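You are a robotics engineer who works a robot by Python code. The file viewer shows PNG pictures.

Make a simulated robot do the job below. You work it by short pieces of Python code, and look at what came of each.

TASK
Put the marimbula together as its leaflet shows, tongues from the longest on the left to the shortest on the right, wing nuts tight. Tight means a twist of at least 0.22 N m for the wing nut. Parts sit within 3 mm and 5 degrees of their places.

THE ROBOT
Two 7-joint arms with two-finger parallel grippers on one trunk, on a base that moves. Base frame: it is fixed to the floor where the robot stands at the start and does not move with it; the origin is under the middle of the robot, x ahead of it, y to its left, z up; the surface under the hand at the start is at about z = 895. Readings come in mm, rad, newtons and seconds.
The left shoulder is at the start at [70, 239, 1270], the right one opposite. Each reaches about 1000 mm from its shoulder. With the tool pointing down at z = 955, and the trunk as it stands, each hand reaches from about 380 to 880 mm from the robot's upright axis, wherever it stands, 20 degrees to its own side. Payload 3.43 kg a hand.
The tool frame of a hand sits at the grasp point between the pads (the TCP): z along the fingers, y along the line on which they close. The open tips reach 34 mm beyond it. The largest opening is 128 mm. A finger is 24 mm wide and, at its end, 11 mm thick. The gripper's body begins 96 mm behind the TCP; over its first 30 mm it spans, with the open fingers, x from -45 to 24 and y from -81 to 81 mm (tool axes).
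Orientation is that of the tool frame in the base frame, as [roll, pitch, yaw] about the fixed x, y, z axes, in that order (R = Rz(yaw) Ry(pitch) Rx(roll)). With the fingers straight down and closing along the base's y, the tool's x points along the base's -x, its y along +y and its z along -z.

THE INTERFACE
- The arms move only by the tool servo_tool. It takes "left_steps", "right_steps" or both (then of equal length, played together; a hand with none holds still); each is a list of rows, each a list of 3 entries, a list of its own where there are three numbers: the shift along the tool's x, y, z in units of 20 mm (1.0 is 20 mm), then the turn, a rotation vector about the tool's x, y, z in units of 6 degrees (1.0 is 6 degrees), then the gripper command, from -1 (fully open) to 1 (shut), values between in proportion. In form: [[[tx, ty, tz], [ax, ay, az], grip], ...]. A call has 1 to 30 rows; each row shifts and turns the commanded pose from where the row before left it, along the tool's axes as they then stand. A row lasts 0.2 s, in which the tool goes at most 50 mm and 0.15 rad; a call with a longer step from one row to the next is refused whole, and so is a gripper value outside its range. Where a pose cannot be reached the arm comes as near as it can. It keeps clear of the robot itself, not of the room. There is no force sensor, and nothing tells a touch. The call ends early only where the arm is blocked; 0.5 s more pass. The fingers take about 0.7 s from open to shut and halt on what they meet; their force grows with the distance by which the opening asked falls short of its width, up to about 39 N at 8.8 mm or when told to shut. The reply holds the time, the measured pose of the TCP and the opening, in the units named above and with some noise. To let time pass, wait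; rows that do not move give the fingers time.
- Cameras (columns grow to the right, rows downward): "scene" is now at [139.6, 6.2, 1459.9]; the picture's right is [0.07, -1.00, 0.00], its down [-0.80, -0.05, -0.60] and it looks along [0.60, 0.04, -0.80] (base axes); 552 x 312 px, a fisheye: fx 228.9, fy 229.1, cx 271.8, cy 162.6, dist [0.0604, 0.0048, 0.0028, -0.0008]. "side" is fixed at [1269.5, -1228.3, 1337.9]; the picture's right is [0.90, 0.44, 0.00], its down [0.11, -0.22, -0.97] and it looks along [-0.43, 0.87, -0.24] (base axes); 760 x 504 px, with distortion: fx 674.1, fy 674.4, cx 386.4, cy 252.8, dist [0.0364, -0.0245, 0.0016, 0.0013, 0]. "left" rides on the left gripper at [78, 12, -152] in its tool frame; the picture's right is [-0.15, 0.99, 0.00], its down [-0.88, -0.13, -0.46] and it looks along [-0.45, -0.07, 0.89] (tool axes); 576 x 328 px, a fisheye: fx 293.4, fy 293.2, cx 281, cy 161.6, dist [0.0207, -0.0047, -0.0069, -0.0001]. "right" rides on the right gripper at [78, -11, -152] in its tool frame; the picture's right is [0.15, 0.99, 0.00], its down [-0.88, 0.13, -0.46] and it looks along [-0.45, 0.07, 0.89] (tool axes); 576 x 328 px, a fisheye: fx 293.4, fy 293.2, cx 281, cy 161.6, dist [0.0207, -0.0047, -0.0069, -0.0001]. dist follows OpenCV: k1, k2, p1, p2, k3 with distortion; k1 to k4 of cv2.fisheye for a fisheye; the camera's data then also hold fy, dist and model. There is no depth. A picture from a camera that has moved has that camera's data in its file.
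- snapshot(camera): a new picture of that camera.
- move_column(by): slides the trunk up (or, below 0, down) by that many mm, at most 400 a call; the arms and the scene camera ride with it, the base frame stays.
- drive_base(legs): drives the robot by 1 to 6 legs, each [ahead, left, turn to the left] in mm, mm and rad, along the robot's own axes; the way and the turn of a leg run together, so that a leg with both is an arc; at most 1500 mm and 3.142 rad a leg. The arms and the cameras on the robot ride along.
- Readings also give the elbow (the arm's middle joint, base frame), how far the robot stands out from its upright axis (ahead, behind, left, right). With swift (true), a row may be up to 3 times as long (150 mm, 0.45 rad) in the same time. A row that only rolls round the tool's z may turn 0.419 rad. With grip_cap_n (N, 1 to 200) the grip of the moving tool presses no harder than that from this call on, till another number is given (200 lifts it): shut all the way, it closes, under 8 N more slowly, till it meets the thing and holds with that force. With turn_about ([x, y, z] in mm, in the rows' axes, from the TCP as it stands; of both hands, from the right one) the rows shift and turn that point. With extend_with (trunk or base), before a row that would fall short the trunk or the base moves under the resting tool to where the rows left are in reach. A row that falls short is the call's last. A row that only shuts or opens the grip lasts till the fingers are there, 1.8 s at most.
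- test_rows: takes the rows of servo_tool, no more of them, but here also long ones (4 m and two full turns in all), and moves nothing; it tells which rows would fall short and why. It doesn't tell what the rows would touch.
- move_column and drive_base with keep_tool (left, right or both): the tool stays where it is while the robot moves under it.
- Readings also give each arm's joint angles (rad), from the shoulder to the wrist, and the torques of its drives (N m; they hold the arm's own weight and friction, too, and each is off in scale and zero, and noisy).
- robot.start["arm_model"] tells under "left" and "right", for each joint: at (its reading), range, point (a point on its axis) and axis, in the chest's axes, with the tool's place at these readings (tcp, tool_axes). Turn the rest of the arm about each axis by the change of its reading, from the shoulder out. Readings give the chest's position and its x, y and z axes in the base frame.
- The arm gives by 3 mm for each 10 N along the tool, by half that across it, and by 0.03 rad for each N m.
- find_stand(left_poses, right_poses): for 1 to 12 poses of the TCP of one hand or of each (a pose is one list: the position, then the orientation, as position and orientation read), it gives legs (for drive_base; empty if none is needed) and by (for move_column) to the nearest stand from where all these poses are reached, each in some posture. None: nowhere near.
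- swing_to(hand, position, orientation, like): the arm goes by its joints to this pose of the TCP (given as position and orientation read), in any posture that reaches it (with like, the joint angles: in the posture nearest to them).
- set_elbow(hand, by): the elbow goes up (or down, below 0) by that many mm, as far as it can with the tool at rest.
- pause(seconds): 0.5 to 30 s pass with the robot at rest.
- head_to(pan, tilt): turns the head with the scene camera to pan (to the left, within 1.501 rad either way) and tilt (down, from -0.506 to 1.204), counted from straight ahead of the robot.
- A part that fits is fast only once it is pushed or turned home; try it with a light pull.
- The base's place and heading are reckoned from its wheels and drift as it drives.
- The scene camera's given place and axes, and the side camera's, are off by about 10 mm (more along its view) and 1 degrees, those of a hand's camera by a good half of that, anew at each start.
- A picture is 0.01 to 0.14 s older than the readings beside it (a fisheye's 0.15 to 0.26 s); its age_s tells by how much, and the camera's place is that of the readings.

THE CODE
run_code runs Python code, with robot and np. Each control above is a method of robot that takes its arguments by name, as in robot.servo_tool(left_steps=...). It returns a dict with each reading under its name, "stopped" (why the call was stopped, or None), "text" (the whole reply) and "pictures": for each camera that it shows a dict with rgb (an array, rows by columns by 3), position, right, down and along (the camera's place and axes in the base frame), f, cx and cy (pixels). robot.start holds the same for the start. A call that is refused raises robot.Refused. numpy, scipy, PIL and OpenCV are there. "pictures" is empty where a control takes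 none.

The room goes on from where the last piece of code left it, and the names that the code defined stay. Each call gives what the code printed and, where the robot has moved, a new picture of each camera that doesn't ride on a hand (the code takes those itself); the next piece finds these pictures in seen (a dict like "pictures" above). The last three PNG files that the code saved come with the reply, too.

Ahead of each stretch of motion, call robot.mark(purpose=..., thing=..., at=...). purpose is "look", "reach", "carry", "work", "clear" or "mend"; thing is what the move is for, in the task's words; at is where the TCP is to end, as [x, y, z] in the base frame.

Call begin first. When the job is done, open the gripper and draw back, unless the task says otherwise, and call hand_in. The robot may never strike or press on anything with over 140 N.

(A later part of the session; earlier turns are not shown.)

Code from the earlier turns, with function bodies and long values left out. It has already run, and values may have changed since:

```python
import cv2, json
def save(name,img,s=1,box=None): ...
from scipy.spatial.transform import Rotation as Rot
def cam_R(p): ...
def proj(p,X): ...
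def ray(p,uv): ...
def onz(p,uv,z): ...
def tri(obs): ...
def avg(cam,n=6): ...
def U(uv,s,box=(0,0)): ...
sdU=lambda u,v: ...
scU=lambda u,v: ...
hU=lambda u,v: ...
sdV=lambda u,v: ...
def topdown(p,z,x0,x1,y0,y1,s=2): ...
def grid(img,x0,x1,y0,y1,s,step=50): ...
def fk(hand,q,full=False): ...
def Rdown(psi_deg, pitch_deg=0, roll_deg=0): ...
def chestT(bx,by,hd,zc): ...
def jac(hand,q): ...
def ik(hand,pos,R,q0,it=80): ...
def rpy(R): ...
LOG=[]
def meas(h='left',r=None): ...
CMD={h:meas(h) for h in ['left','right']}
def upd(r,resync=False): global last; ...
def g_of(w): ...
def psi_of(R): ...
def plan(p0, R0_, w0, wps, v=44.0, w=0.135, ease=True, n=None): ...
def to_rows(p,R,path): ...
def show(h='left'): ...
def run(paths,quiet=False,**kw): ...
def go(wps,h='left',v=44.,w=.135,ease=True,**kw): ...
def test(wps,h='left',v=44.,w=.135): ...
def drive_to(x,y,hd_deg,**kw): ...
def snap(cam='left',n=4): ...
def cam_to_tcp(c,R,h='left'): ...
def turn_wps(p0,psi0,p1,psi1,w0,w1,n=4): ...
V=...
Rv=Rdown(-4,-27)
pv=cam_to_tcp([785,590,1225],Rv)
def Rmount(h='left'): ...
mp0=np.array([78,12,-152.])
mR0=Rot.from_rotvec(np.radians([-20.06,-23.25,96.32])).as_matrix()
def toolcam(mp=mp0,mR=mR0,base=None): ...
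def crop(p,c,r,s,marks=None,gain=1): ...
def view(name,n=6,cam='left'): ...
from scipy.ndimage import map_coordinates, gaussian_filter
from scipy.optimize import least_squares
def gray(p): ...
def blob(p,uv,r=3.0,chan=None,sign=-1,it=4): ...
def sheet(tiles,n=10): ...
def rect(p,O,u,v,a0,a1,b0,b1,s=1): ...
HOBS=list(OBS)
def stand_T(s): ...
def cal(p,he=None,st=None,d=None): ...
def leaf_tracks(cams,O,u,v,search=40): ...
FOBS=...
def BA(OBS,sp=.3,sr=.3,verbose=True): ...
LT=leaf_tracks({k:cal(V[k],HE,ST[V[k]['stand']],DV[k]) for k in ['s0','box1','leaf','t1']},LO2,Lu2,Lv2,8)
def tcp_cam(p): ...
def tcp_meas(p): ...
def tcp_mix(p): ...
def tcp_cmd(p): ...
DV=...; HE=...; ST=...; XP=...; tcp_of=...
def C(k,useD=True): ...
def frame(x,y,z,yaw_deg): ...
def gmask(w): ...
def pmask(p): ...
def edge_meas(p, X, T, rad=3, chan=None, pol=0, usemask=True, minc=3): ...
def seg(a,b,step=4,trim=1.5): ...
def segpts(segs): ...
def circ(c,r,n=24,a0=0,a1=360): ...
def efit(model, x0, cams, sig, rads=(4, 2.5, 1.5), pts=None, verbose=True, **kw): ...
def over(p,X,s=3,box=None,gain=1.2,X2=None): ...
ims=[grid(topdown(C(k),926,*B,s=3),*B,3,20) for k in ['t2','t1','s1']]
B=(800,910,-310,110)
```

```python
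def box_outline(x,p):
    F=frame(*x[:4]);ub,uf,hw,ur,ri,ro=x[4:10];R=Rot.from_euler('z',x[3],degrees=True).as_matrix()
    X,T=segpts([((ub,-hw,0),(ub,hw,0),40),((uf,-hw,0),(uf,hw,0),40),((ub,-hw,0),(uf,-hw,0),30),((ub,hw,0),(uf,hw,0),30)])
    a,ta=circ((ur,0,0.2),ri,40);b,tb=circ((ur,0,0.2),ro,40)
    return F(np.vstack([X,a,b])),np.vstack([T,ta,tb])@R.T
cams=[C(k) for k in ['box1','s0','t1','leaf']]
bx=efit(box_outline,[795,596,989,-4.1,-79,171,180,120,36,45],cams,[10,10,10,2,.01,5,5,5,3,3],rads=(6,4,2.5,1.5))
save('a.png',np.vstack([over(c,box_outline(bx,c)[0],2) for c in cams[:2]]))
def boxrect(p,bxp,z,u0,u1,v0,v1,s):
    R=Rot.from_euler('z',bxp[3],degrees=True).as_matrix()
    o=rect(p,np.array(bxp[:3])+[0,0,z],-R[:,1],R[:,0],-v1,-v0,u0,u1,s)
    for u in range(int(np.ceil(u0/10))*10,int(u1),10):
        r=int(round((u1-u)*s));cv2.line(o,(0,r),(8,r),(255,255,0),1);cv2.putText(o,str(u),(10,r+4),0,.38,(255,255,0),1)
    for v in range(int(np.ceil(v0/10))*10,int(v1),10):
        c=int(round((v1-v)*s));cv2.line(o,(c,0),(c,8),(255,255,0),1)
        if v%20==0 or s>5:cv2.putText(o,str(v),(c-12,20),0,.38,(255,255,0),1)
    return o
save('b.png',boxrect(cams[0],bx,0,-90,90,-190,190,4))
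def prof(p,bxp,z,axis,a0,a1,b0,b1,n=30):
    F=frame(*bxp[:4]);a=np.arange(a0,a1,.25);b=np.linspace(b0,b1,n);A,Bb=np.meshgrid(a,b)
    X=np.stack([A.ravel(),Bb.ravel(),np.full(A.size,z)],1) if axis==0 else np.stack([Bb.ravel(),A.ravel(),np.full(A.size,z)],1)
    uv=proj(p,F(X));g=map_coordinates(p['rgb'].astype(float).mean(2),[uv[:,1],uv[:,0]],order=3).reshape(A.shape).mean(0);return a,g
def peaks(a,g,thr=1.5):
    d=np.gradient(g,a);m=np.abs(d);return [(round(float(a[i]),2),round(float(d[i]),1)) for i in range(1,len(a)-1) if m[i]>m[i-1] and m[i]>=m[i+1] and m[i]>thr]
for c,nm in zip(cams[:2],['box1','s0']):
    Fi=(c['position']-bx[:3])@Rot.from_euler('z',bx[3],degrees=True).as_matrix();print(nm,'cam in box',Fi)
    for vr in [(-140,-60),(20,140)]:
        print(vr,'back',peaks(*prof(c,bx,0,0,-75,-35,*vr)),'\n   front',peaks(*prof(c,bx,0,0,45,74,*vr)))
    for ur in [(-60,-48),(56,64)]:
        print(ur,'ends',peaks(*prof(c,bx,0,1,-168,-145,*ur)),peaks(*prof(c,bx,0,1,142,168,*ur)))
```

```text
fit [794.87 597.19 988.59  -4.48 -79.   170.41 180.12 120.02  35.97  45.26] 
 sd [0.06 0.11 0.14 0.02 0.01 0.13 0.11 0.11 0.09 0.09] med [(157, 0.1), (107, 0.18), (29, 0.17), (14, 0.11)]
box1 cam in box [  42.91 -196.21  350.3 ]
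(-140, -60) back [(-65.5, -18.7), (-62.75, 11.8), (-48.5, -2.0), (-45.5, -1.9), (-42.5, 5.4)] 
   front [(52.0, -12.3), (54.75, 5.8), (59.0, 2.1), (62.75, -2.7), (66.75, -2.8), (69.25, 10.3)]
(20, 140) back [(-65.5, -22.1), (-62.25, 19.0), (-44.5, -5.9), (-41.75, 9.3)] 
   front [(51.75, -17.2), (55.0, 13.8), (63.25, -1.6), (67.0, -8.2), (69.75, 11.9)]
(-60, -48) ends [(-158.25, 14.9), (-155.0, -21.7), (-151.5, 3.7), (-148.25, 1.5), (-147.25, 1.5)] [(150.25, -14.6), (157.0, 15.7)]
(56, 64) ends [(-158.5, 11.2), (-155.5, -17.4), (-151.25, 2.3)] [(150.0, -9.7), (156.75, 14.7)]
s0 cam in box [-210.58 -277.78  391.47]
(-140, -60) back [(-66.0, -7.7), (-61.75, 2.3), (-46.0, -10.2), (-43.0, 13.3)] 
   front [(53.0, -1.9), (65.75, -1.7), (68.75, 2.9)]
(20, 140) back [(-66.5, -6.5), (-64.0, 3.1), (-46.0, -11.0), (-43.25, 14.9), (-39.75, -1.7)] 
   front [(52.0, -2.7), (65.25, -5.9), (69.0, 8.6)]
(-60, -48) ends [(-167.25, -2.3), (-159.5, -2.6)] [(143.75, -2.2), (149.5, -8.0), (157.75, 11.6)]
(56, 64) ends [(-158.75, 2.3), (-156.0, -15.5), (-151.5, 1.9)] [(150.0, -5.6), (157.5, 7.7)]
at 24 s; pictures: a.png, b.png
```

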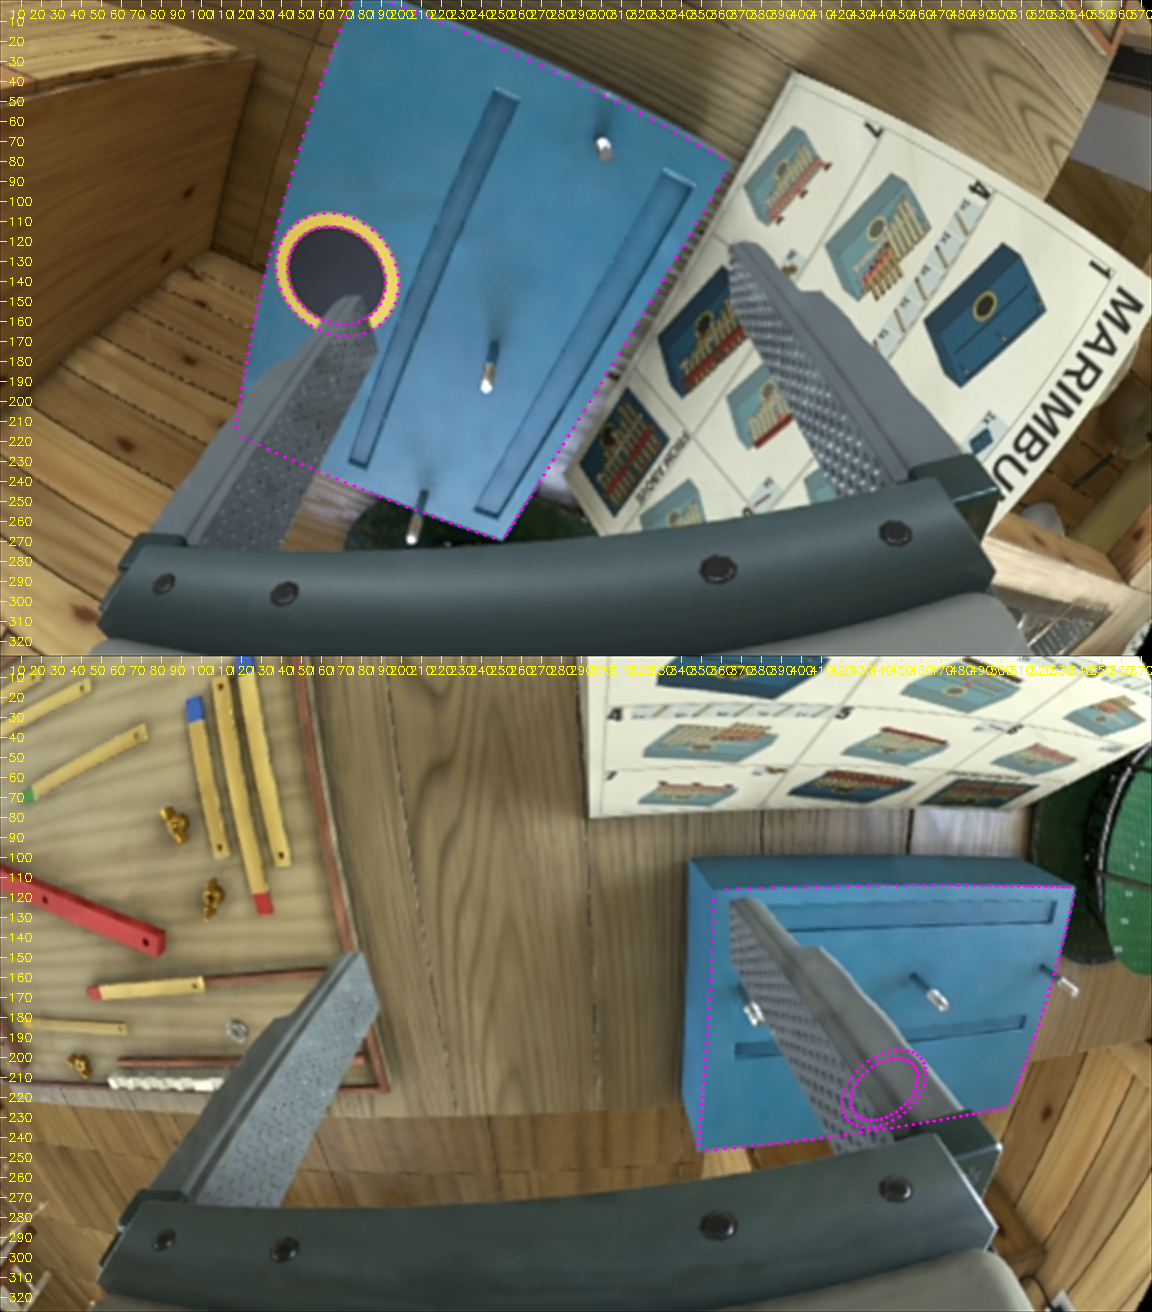

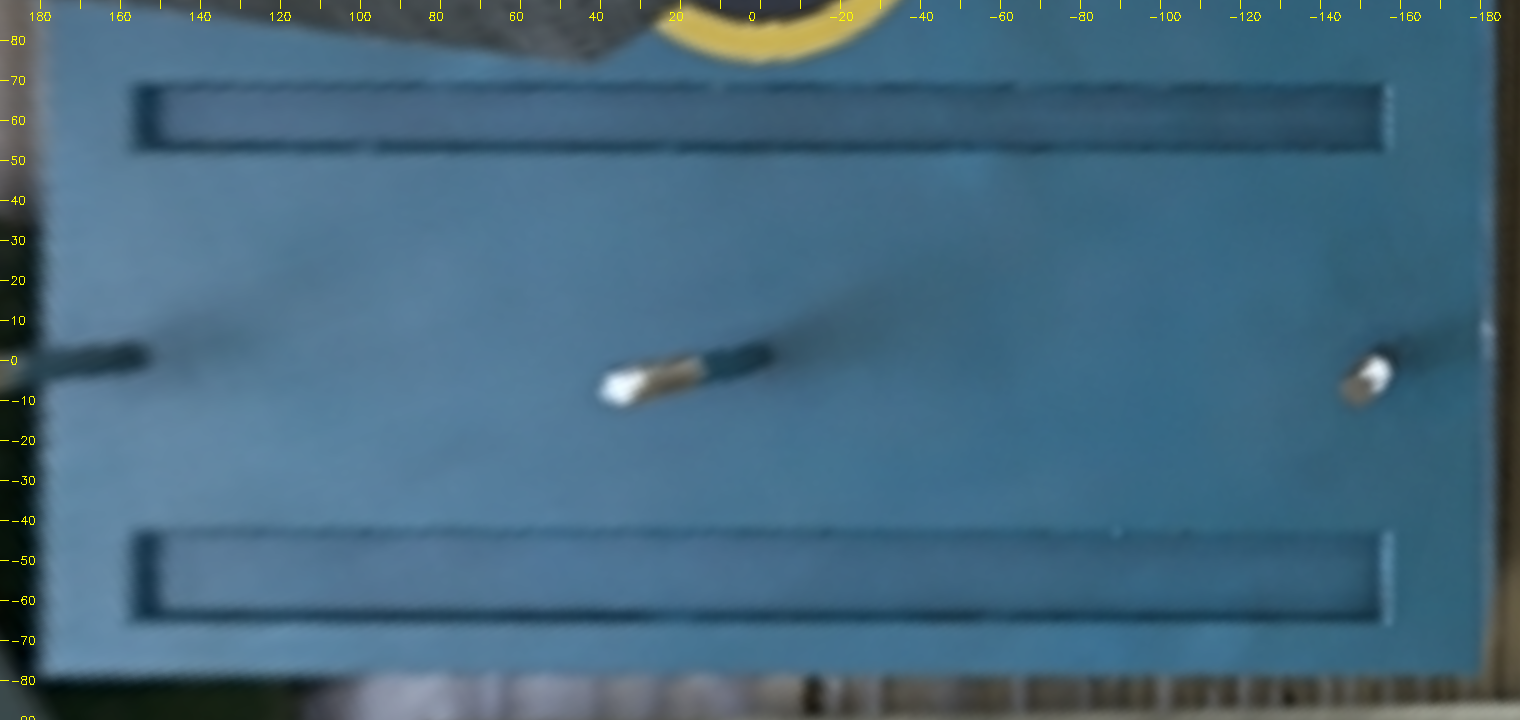

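```python
def cuboid(F,L,W,H,p,nl=30,nw=4,top_all=False):
    # outline of a cuboid with its top face at local z=0; long axis local x
    o=F([0,0,0]);R=np.array([F(e)-o for e in np.eye(3)]).T;c=R.T@(p['position']-o);S=[]
    for sg in(-1,1):
        z=-H if sg*c[1]>W/2 and not top_all else 0
        S.append(((-L/2,sg*W/2,z),(L/2,sg*W/2,z),nl))
        z=-H if sg*c[0]>L/2 and not top_all else 0
        S.append(((sg*L/2,-W/2,z),(sg*L/2,W/2,z),nw))
    return S,R
def bar_model(x,p):
    F=frame(*x[:4]);X=[];T=[];o=F([0,0,0]);R=Rot.from_euler('z',x[3],degrees=True).as_matrix();c=R.T@(p['position']-o);L,W,H=x[4:7]
    S=[((-L/2,sg*W/2,-H*(sg*p['c0'][1]>10)),(L/2,sg*W/2,-H*(sg*p['c0'][1]>10)),40) for sg in(-1,1)]+[((sg*L/2,-W/2+1,-H*(sg*p['c0'][0]>155)),(sg*L/2,W/2-1,-H*(sg*p['c0'][0]>155)),5) for sg in(-1,1)]
    X,T=segpts(S);return F(X),T@R.T
def setc0(cams,x):
    for p in cams: p['c0']=Rot.from_euler('z',x[3],degrees=True).as_matrix().T@(p['position']-np.array(x[:3]))
    return cams
x0=[669.5,-477.5,924,0,310,20,18]
cams=setc0([C(k) for k in ['t2','t1','s1']],x0)
pb=efit(bar_model,x0,cams,[5,5,3,2,3,2,3],rads=(3,2,1.5),chan=(.6,-.8,0),minc=1)
x0=[863.5,-113,928,86,310,14,22]
def wb_model(x,p):
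    F=frame(*x[:4]);R=Rot.from_euler('z',x[3],degrees=True).as_matrix();L,W,H=x[4:7]
    S=[((-L/2,sg*W/2,-1),(L/2,sg*W/2,-1),40) for sg in(-1,1)]+[((sg*L/2,-W/2+1,0),(sg*L/2,W/2-1,0),5) for sg in(-1,1) if sg*p['c0'][0]<155]
    X,T=segpts(S);return F(X),T@R.T
wb=efit(wb_model,x0,setc0([C(k) for k in ['t2','t1','s1']],x0),[5,5,3,2,3,2,.1],rads=(3,2,1.5))
save('a.png',np.hstack([over(cams[0],bar_model(pb,cams[0])[0],4,(240,10,360,270)),over(cams[1],bar_model(pb,cams[1])[0],4,(470,10,570,270))]))
```

```text
fit [ 670.2  -477.11  925.09   -0.23  310.41   18.18   19.58] 
 sd [0.18 0.05 0.24 0.03 0.37 0.12 0.32] med [(90, 0.2), (86, 0.25), (84, 0.15)]
fit [ 860.82 -113.12  926.8    86.12  312.55   15.01   22.  ] 
 sd [0.04 0.14 0.92 0.02 0.73 0.08 0.1 ] med [(53, 0.11), (90, 0.08), (89, 0.17)]
at 24 s; pictures: a.png
```

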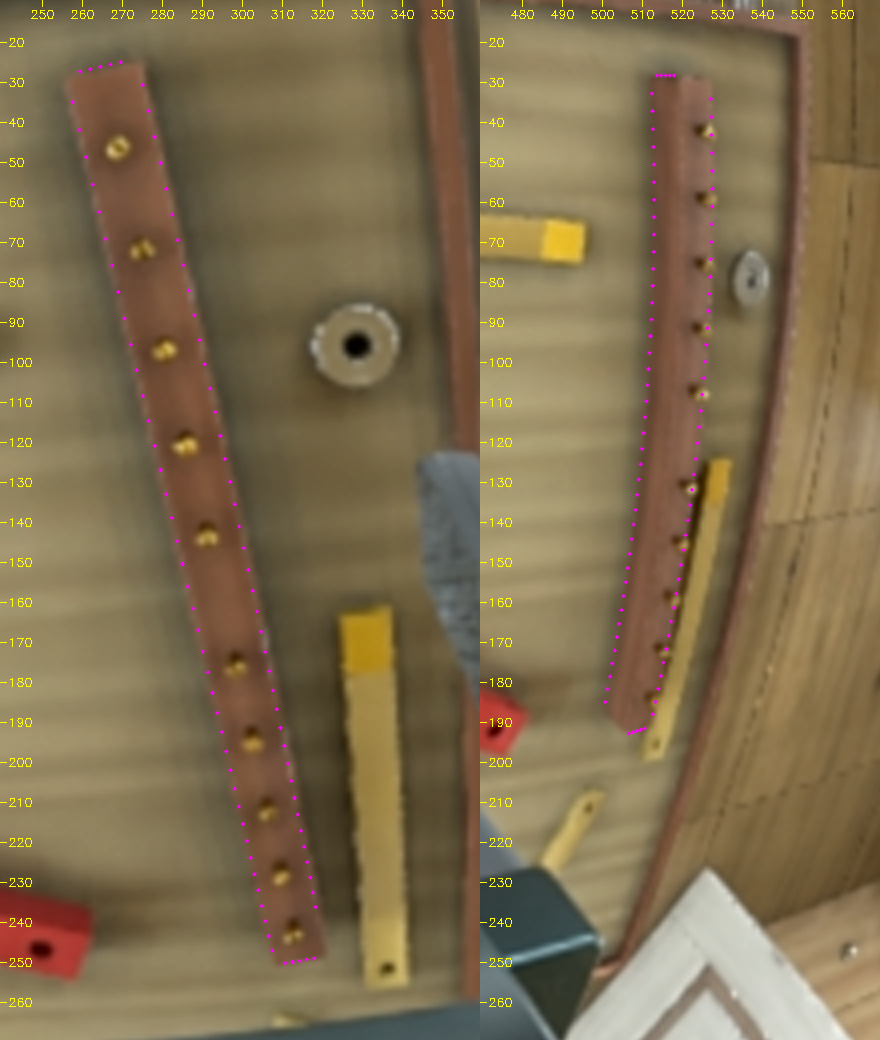

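```python
def off():
    p,R=meas();pc,Rc=CMD['left'];return p-pc,Rc.T@R
def aim(wps):
    # waypoints given as wanted readings -> commanded poses, using the present offset
    dp,dR=off();return [(np.array(p,float)-dp,R@dR.T,w) for p,R,w in wps]
wps=aim([((674,-477,1000),Rdown(-.2),44),((670.2,-477.3,948),Rdown(-.2),40)])
t=test(wps,v=30)
if 'every row' in t['text']:
    robot.mark(purpose='reach',thing='bridge with pins',at=[670,-477,948])
    go(wps,v=30);save('a.png',view('pb0')['rgb'],2.5)
```

```text
8 every row is in reach
left t 27.0 pos [ 670.  -477.   945.6] psi -0.17 err [-2.2 -0.8 -2.2] rot [ 0.12 -0.11 -0.04] grip 40.5 q [ 1.26 -0.08 -1.5   1.   -1.89  1.49  1.68] elb [675.6, -133.3, 1225.0] tq [28.46, -2.29, 5.98, 1.68, 0.01, -0.06, 0.38]
at 27 s; pictures: scene, side, a.png
```

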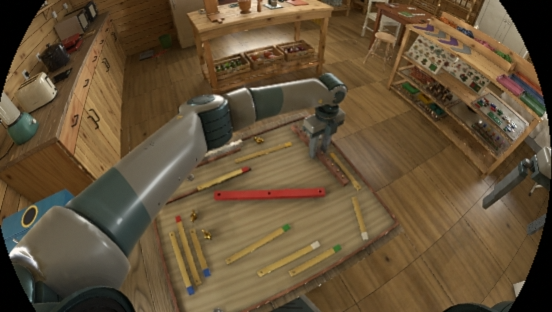

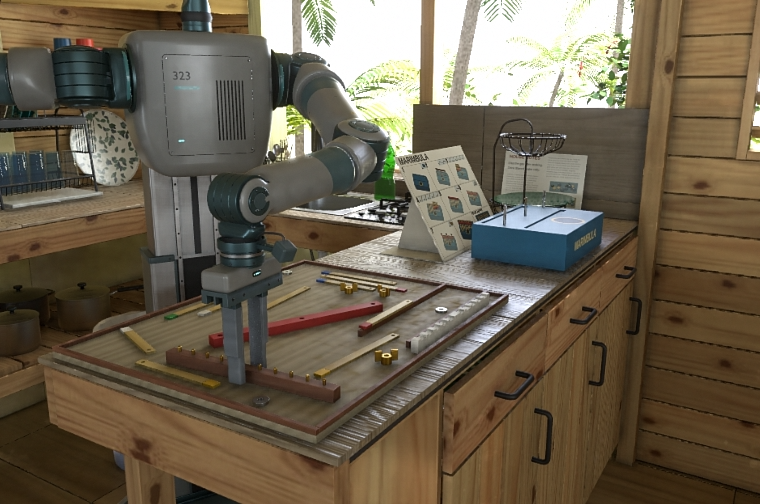

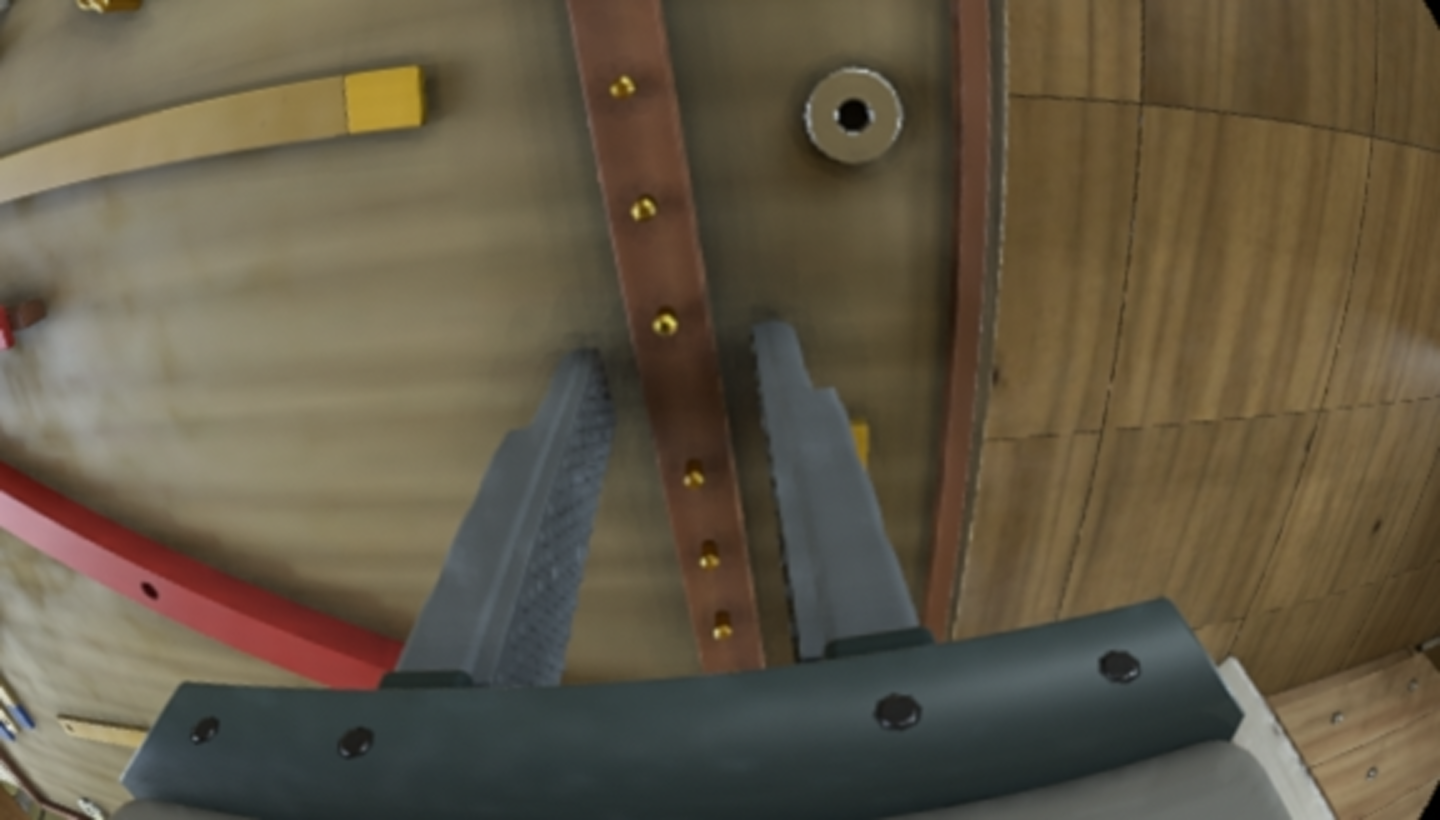

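```python
def addobs(v,items):
    tiles=[]
    for k,uv,r in items:
        c=blob(V[v],uv,r,chan=(1,0,0) if k.startswith('rb') else None);HOBS.append((v,k,c,.3))
        t=crop(V[v],c,(12,12),6,c,1.3);cv2.putText(t,v+k,(2,138),0,.45,(255,255,255),1);tiles.append(t)
    return tiles
tl=addobs('pb0',[('w3',hU(853,116),8),('rbR',hU(150,590),5)])+addobs('t1',[('w3',hU(1344,199),2)])
save('a.png',np.hstack([crop(V['pb0'],(240,150),(22,22),14,None,1.6),crop(V['pb0'],(305,145),(22,22),14,None,1.6)]))
save('b.png',crop(V['pb0'],(262,110),(40,90),7,None,1.6))
HE,ST,DV,XP,lp=BA(HOBS+LT,sp=.5,sr=1.)
print(XP['w3'],XP['rbR'])
def pin_c(p,uv,r=6):
    return blob(p,uv,r,chan=(-.55,1,-.45),sign=1)
pins_pb0={7:hU(622,87),6:hU(644,209),5:hU(665,323),4:hU(694,475),3:hU(709,556),2:hU(723,629)}
pins_t2=dict(zip(range(9,-1,-1),[hU(*a) for a in [(673,117),(688,181),(702,243),(716,303),(729,360),(748,440),(758,487),(767,531),(776,571),(783,608)]]))
c0,c2=C('pb0'),C('t2')
for i in pins_t2:
    a=pin_c(c2,pins_t2[i],4);s='%d '%i+str(onz(c2,a,930))
    if i in pins_pb0: b=pin_c(c0,pins_pb0[i]);s+=str(onz(c0,b,930))+str(tri([(c2,a),(c0,b)])[0])
    print(s)
cams=setc0([C(k) for k in ['t2','pb0','t1','s1']],pb)
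pb=efit(bar_model,[670.2,-477.2,925,-.2,310,19,19],cams,[5,5,3,2,3,2,3],rads=(3,2,1.5),chan=(.6,-.8,0),minc=1)
```

```text
cost 1111.6938631140567 n 230 he [ 3.9   7.14  1.84  4.83 -3.27 -1.05  0.29 -0.17  0.47] sd [0.41 0.25 0.72 1.   1.02 0.84 0.1  0.31 0.22]
stands {0: array([-0.57, -1.1 ,  4.  ]), 1: array([0., 0., 0.])}
box1 26 rms 0.05 [-0.25  0.54  0.38  1.24  0.49  0.44]
leaf 49 rms 0.07 [ 0.9  -0.52 -0.7  -1.26 -0.23 -1.04]
pb0 2 rms 25.16 [-4.14 -1.3   0.84  1.07 -0.58 19.98]
s0 50 rms 0.12 [ 0.   -0.    0.29  0.44 -0.2   0.01]
s1 6 rms 4.86 [ 0.28  0.42 -0.35  1.01 -0.32  0.27]
t1 37 rms 0.93 [-0.28 -0.12 -1.18  1.01 -0.04  0.87]
t2 7 rms 19.64 [ 0.73  0.58  0.5  -0.03 -0.18 -4.13]
finger [-0.1  -0.2   0.11  0.1   0.    0.26 -0.43  0.19 -0.15 -0.04  0.06 -0.35  0.1  -0.01 -0.01 -0.09]
[ 730.63 -531.34  906.8 ] [ 620.81 -322.07  998.59]
9 [ 803.46 -477.27  930.  ]
8 [ 775.33 -477.37  930.  ]
7 [ 747.04 -477.24  930.  ][ 744.99 -477.13  930.  ][ 744.93 -476.47  921.8 ]
6 [ 718.97 -476.49  930.  ][ 716.5  -477.45  930.  ][ 713.41 -475.52  913.52]
5 [ 690.22 -476.79  930.  ][ 687.95 -478.5   930.  ][ 676.17 -474.88  897.22]
4 [ 645.97 -476.52  930.  ][ 642.81 -479.59  930.  ][ 646.11 -478.3   932.84]
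3 [ 617.74 -476.47  930.  ][ 614.28 -479.48  930.  ][ 627.07 -479.22  945.11]
2 [ 589.25 -475.66  930.  ][ 585.4 -479.9  930. ][ 598.85 -478.88  943.33]
1 [ 560.89 -475.76  930.  ]
0 [ 532.27 -475.4   930.  ]
fit [ 671.09 -476.31  922.38   -0.41  309.54   18.57   17.94] 
 sd [0.28 0.05 0.26 0.04 0.55 0.12 0.35] med [(85, 0.21), (17, 1.22), (85, 0.36), (89, 0.36)]
at 27 s; pictures: a.png, b.png
```

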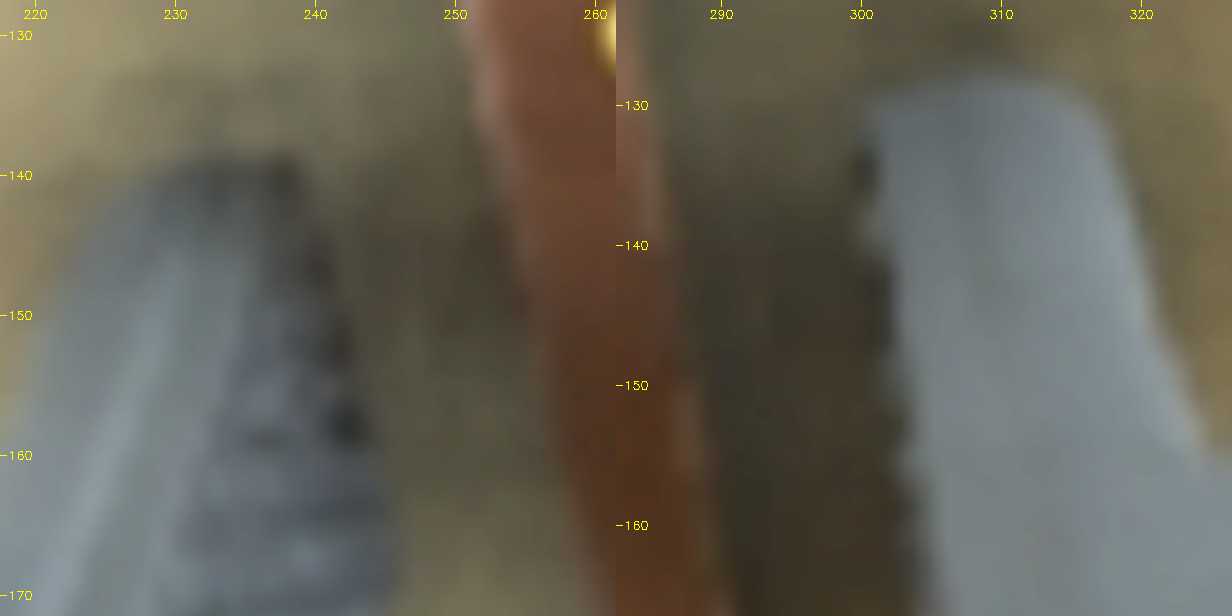

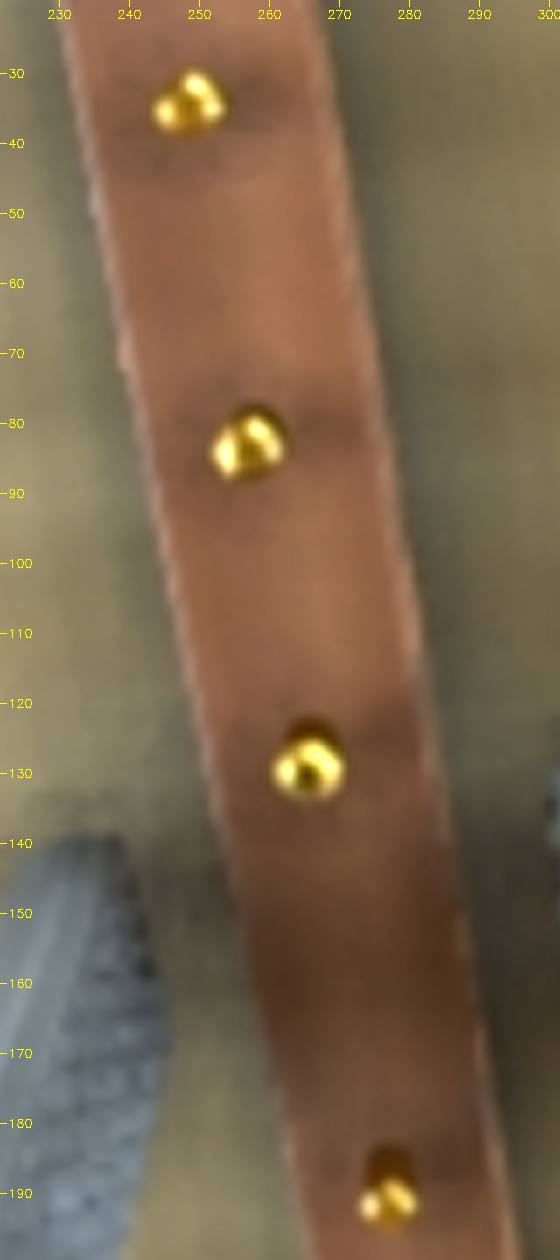

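```python
HOBS=[(o[0],'rbM',o[2],o[3]) if (o[0],o[1])==('pb0','rbR') else o for o in HOBS]
FOBS+=[((1,-1,40.5),(238.8,138.6)),((-1,-1,40.5),(246.2,167.3)),((1,1,40.5),(299.3,129.9))]
HE,ST,DV,XP,lp=BA(HOBS+LT,sp=.5,sr=1.)
print(XP['w3'],XP['rbM'])
c0,c2=C('pb0'),C('t2')
for i in pins_t2:
    a=pin_c(c2,pins_t2[i],4);s='%d '%i+str(onz(c2,a,930))
    if i in pins_pb0: b=pin_c(c0,pins_pb0[i]);s+=str(onz(c0,b,930))+str(tri([(c2,a),(c0,b)])[0])
    print(s)
cams=setc0([C(k) for k in ['t2','pb0','t1','s1']],pb)
pb=efit(bar_model,[670.2,-477.2,925,-.2,310,19,19],cams,[5,5,3,2,3,2,3],rads=(3,2,1.5),chan=(.6,-.8,0),minc=1)
print(peaks(*prof(c0,pb,0,1,-16,16,25,70)))
```

```text
cost 36.02106967736537 n 236 he [ 3.91  7.19  1.74  5.01 -3.49  0.17  0.23 -0.13  0.48] sd [0.33 0.21 0.59 0.94 0.89 0.75 0.08 0.31 0.15]
stands {0: array([-0.88, -1.36,  4.24]), 1: array([0., 0., 0.])}
box1 26 rms 0.05 [-0.33  0.41  0.43  1.09  0.57  0.52]
leaf 49 rms 0.07 [ 0.81 -0.36 -0.7  -1.   -0.17 -1.08]
pb0 2 rms 0.06 [-0.49 -0.    0.01 -0.05  0.04 -0.18]
s0 50 rms 0.12 [ 0.   0.   0.4 -0.1 -0.1  0. ]
s1 6 rms 0.08 [-0.22  0.15  0.13  0.07  0.57 -0.14]
t1 37 rms 0.09 [-0.41 -0.42 -0.06 -0.29  0.07  1.92]
t2 7 rms 0.06 [ 1.03  0.2  -0.29  0.14 -0.67 -0.22]
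finger [-0.05 -0.    0.15  0.13 -0.1   0.25 -0.49  0.01 -0.12  0.14  0.08 -0.34  0.01  0.   -0.06 -0.25  0.36 -0.32 -0.32  0.76  0.32 -0.08]
[ 733.26 -530.66  911.03] [ 613.98 -247.71  920.92]
9 [ 803.95 -477.59  930.  ]
8 [ 775.89 -477.76  930.  ]
7 [ 747.67 -477.71  930.  ][ 748.69 -477.65  930.  ][ 748.72 -478.04  934.17]
6 [ 719.66 -477.04  930.  ][ 720.33 -477.37  930.  ][ 720.8  -477.47  933.06]
5 [ 690.99 -477.41  930.  ][ 691.9  -477.81  930.  ][ 693.34 -478.02  934.83]
4 [ 646.86 -477.27  930.  ][ 646.93 -477.93  930.  ][ 642.31 -476.94  922.35]
3 [ 618.71 -477.29  930.  ][ 618.53 -477.21  930.  ][ 619.63 -477.37  931.38]
2 [ 590.31 -476.56  930.  ][ 589.76 -477.01  930.  ][ 591.44 -476.93  931.62]
1 [ 562.04 -476.75  930.  ]
0 [ 533.5  -476.46  930.  ]
fit [ 670.57 -477.22  924.55   -0.18  310.33   18.24   19.51] 
 sd [0.18 0.04 0.23 0.03 0.35 0.09 0.31] med [(90, 0.2), (53, 0.27), (86, 0.27), (83, 0.15)]
[(-13.5, -3.0), (-11.25, 21.7), (-9.25, -8.5), (-4.25, 1.6), (-2.75, -1.8), (-1.75, 2.9), (0.25, -6.3), (2.0, 7.0), (3.25, -7.2), (7.0, 2.5), (8.75, 17.3), (10.0, -19.9), (11.25, 2.0), (13.25, 4.2), (14.5, 3.0)]
at 27 s; pictures: none, as the robot has not moved
```

```python
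def grip(w,n=1,**kw):
    p,R=CMD['left'];return run({'left':[(p,R,w)]*n},**kw)
p,R=CMD['left']
run({'left':[(p+[0,0,1.6],R,30),(p+[0,0,3],R,23),(p+[0,0,3],R,0),(p+[0,0,3],R,0),(p+[0,0,3],R,0)]})
save('a.png',view('pb1')['rgb'],2.5)
```

```text
left t 29.0 pos [ 670.4 -476.7  949.9] psi -0.17 err [-1.8 -0.5 -0.9] rot [-0.06  0.23 -0.04] grip 18.8 q [ 1.27 -0.08 -1.49  1.01 -1.88  1.49  1.68] elb [675.8, -136.4, 1225.4] tq [29.47, -3.91, 6.43, 1.07, 0.05, 0.05, 0.23]
at 29 s; pictures: scene, side, a.png
```

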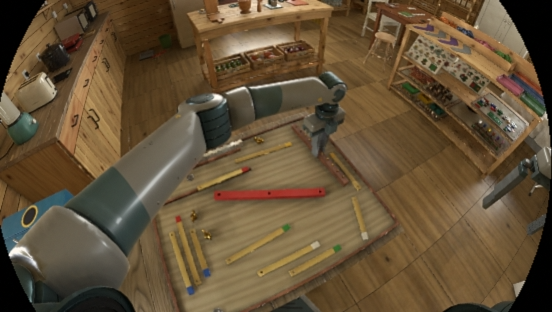

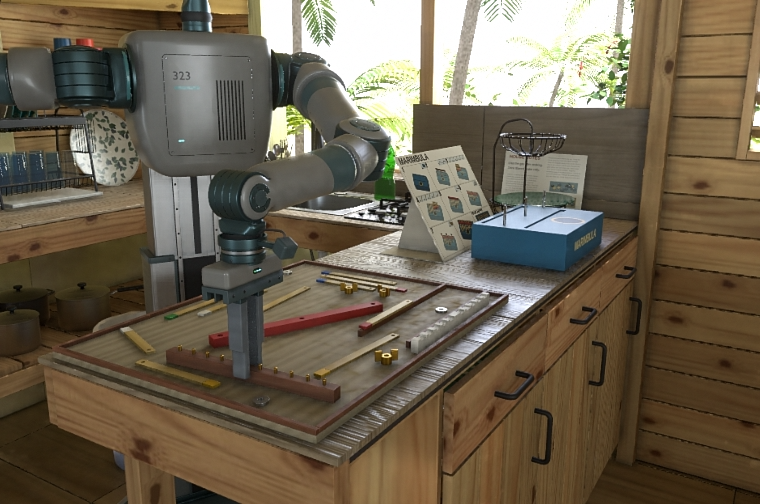

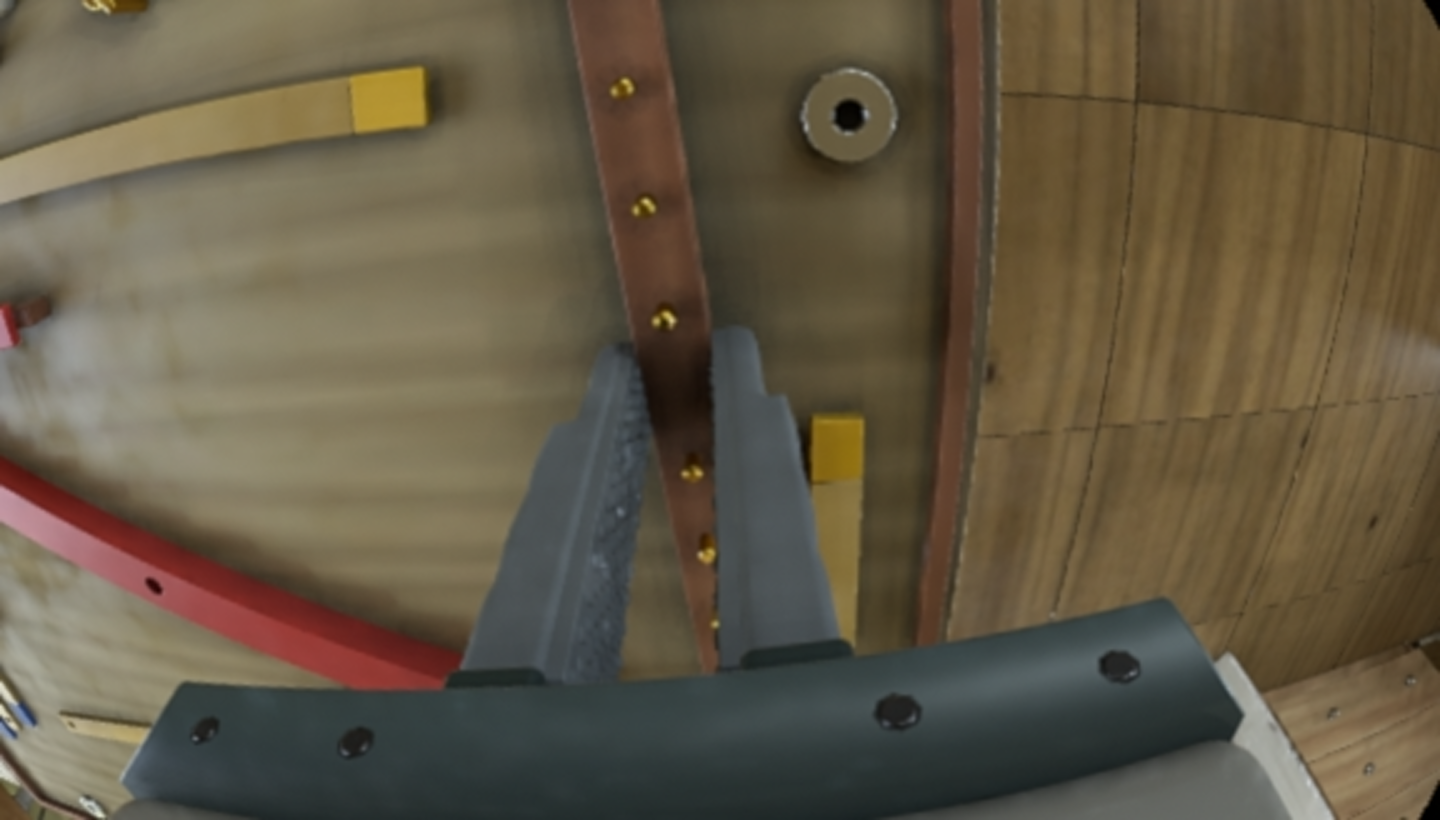

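```python
FB=frame(*bx[:4]);BY=bx[3]
tgt=FB([-54.2,0,44.6+24]);print(tgt)
p,R=CMD['left']
wps=[(p+[0,0,30],R,0)]+aim([((700,-400,1050),Rdown(8),0),((780,60,1120),Rdown(48),0),((748,520,1115),Rdown(84),0),(tgt,Rdown(90+BY),0)])
t=test(wps)
if 'every row' in t['text']:
    robot.mark(purpose='carry',thing='bridge with pins',at=[float(a) for a in FB([-54.2,0,38.6])])
    go(wps);save('a.png',view('pb2')['rgb'],2.5)
```

```text
[ 740.84  601.43 1057.19]
29 every row is in reach
left t 36.1 pos [ 742.6  602.4 1055.7] psi 85.31 err [-0.04  0.47 -2.39] rot [ 0.19  0.19 -0.24] grip 18.8 q [ 1.3   2.15 -1.68  1.6  -1.43  1.23  1.5 ] elb [424.8, 571.6, 1404.5] tq [-5.72, 10.96, 6.53, -1.91, -0.07, -0.25, 0.42]
at 36 s; pictures: scene, side, a.png
```

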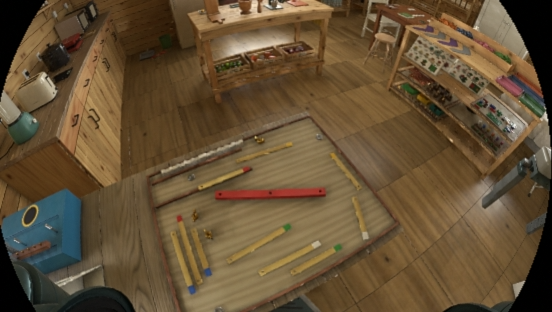

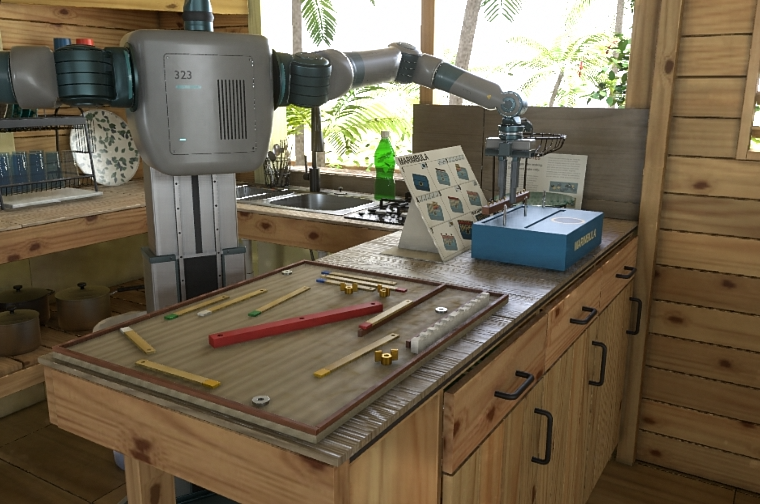

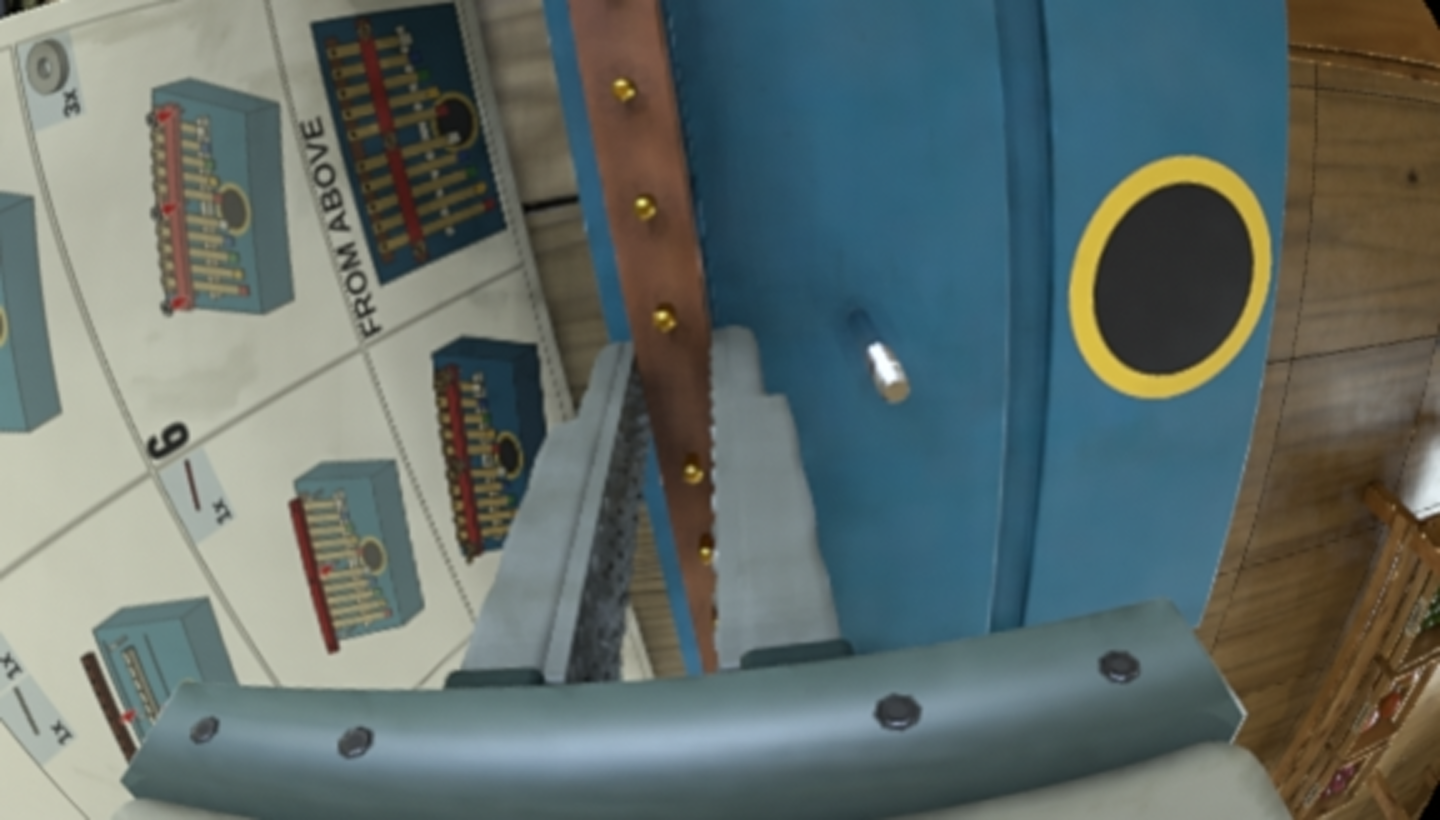

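```python
BD=dict(ub=-79.,uf=170.4,hw=180.1,ur=120.0,ri=36.,ro=45.25)
def pose6(x):
    R=Rot.from_euler('z',x[3],degrees=True).as_matrix()@Rot.from_rotvec([x[4]/1000,x[5]/1000,0]).as_matrix();return np.array(x[:3]),R
def box_edges(D=None):
    D=D or BD;ub,uf,hw=D['ub'],D['uf'],D['hw']
    X,T=segpts([((ub,-hw,0),(ub,hw,0),60),((uf,-hw,0),(uf,hw,0),60),((ub,-hw,0),(uf,-hw,0),40),((ub,hw,0),(uf,hw,0),40)])
    a,ta=circ((D['ur'],0,0.2),D['ri'],50);b,tb=circ((D['ur'],0,0.2),D['ro'],50)
    return np.vstack([X,a,b]),np.vstack([T,ta,tb])
def box6(x,p):
    o,R=pose6(x);D=dict(BD)
    if len(x)>6: D.update(uf=x[6],ur=x[7],ri=x[8],ro=x[9])
    X,T=box_edges(D);return X@R.T+o,T@R.T
c=C('pb2')
x=efit(box6,[*bx[:4],0,0],[c],[2,2,1,.2,1.5,1.5],rads=(5,3,1.5));print(x[:4]-bx[:4])
x2=efit(box6,[*x,170.4,120,36,45.25],[c],[2,2,.3,.2,1,1,1,1,1,1],rads=(2,1.5))
save('a.png',over(c,box6(x,c)[0],2.5 and 3,(180,0,540,280)))
o,R=pose6(x);print('cam in box',R.T@(c['position']-o))
for vr in [(-80,-30),(30,85)]:
    print(vr,'back',peaks(*prof(c,x,0,0,-85,-35,*vr),3),'\n   front',peaks(*prof(c,x,0,0,45,74,*vr)))
save('b.png',np.hstack([boxrect(c,x,0,-20,20,-40,20,12),boxrect(c,x,56,-20,20,-30,30,12)]))
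# held bar in the tool frame
tc=toolcam(HE['p'],HE['R'],V['pb2'])
for k in ['pb1','pb2']:
    tc=toolcam(HE['p'],HE['R'],V[k]);print(k)
    for i,uv in {7:hU(622,88),6:hU(644,207),5:hU(664,319),4:hU(692,471),3:hU(706,550)}.items(): print(i,onz(tc,pin_c(tc,uv),949.9-932))
    for xr in [(20,50),(55,85)]: print(peaks(*prof(tc,[0,0,949.9-924,0],0,1,-16,16,*xr),6))
```

```text
fit [796.69 594.87 988.05  -4.49  -2.88   1.61] 
 sd [0.05 0.08 0.14 0.03 0.9  1.14] med [(178, 0.06)]
[ 1.82 -2.32 -0.53 -0.  ]
fit [796.66 594.89 988.05  -4.49  -3.24   1.29 170.34 120.03  35.96  45.22] 
 sd [0.08 0.13 0.27 0.03 0.7  0.99 0.34 0.26 0.07 0.08] med [(178, 0.05)]
cam in box [-34.7   83.44 218.57]
(-80, -30) back [(-80.25, 3.1), (-71.5, -13.7), (-55.5, 14.4), (-53.75, 12.5)] 
   front [(50.75, 9.1), (52.5, -18.7), (55.25, 2.4), (63.25, -3.0), (66.25, -7.2), (68.75, 16.3)]
(30, 85) back [(-80.25, 3.3), (-78.5, -4.4), (-72.25, 3.3), (-62.0, 5.9), (-59.75, -5.3), (-56.25, 4.2), (-47.5, -9.3), (-45.75, -17.4), (-44.25, 9.0)] 
   front [(52.0, -15.6), (54.25, 1.9), (55.75, 3.7), (63.0, -4.1), (66.25, -10.7), (68.5, 22.0)]
pb1
7 [78.82  0.17 17.9 ]
6 [50.65  0.29 17.9 ]
5 [22.69  0.17 17.9 ]
4 [-22.05   0.36  17.9 ]
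3 [-50.45   0.52  17.9 ]
[(-10.25, 18.4), (-9.0, -17.3), (-3.5, 7.8), (-2.25, -8.4), (-0.5, 9.4), (1.5, -9.9), (9.25, 9.2), (11.0, -18.6)]
[(-10.5, 22.8), (-9.0, -13.9), (-0.25, 7.9), (1.25, -6.8), (9.0, 9.5), (10.75, -24.3)]
pb2
7 [78.45  0.15 17.9 ]
6 [50.91 -0.01 17.9 ]
5 [22.68 -0.04 17.9 ]
4 [-22.21   0.41  17.9 ]
3 [-49.92  -0.42  17.9 ]
[(-2.0, 6.5), (-0.5, -8.6), (11.0, -20.5), (12.25, 10.9)]
[(9.5, -12.7), (11.0, -23.2), (12.25, 9.5)]
at 36 s; pictures: a.png, b.png
```

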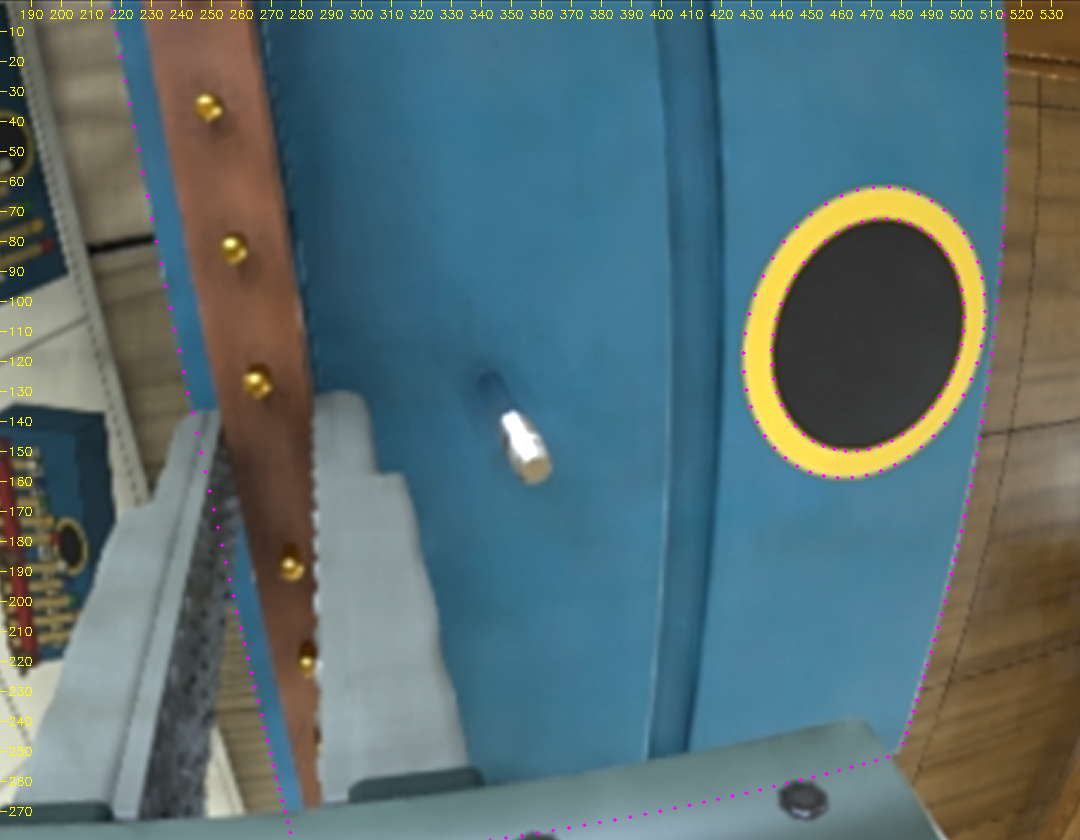

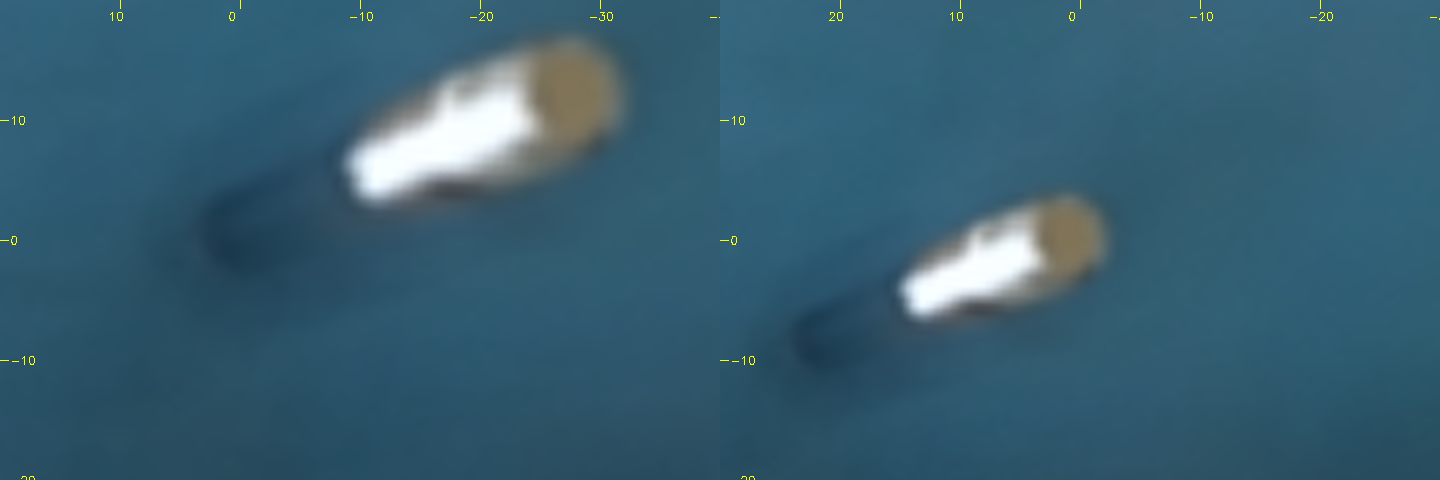

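```python
def regbox(k,x0,verbose=False,rads=(5,3,1.5)):
    c=C(k);x=efit(box6,[*x0[:4],0,0],[c],[2,2,1,.2,1.5,1.5],rads=rads,verbose=verbose);return x
def in_box(x,pt_tool,k=None):
    p,R=meas('left',V[k]['state'] if k else None);o,Rb=pose6(x)
    return (np.array(pt_tool)@R.T+p-o)@Rb
def tool_for(x,pt_box,pt_tool,psi_rel,tilt=True):
    o,Rb=pose6(x if tilt else [*x[:4],0,0]);R=Rb@Rdown(psi_rel);return o+Rb@np.array(pt_box,float)-R@np.array(pt_tool,float),R
BX=x.copy()
held=[0.3,0.2,44.6]
print(in_box(BX,[[155.3,.2,44.6],held,[-154.7,.2,44.6]]))
p,R=tool_for(BX,[-54.3,0,3.5],held,90)
go(aim([(p,R,0)]),v=8)
view('pb3');BX=regbox('pb3',BX,True);print(in_box(BX,[[155.3,.2,44.6],held,[-154.7,.2,44.6]]))
save('a.png',over(C('pb3'),box6(BX,None)[0],3,(180,0,540,280)))
```

```text
[[ -54.01  158.81   24.5 ]
 [ -54.55    3.82   22.97]
 [ -55.09 -151.17   21.44]]
left t 37.5 pos [ 741.9  597.8 1037.2] psi 85.83 err [-0.56 -0.69 -1.43] rot [0.   0.15 0.07] grip 18.8 q [ 1.31  2.13 -1.73  1.59 -1.42  1.19  1.51] elb [429.1, 570.7, 1398.9] tq [-5.41, 8.66, 6.21, -1.34, 0.2, -0.05, 0.4]
fit [795.39 595.49 986.72  -4.    -2.31   2.61] 
 sd [0.05 0.09 0.14 0.03 0.89 1.17] med [(172, 0.08)]
[[ -52.88  153.59    5.17]
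 [ -53.36   -1.4     5.74]
 [ -53.83 -156.4     6.31]]
at 37 s; pictures: scene, side, a.png
```

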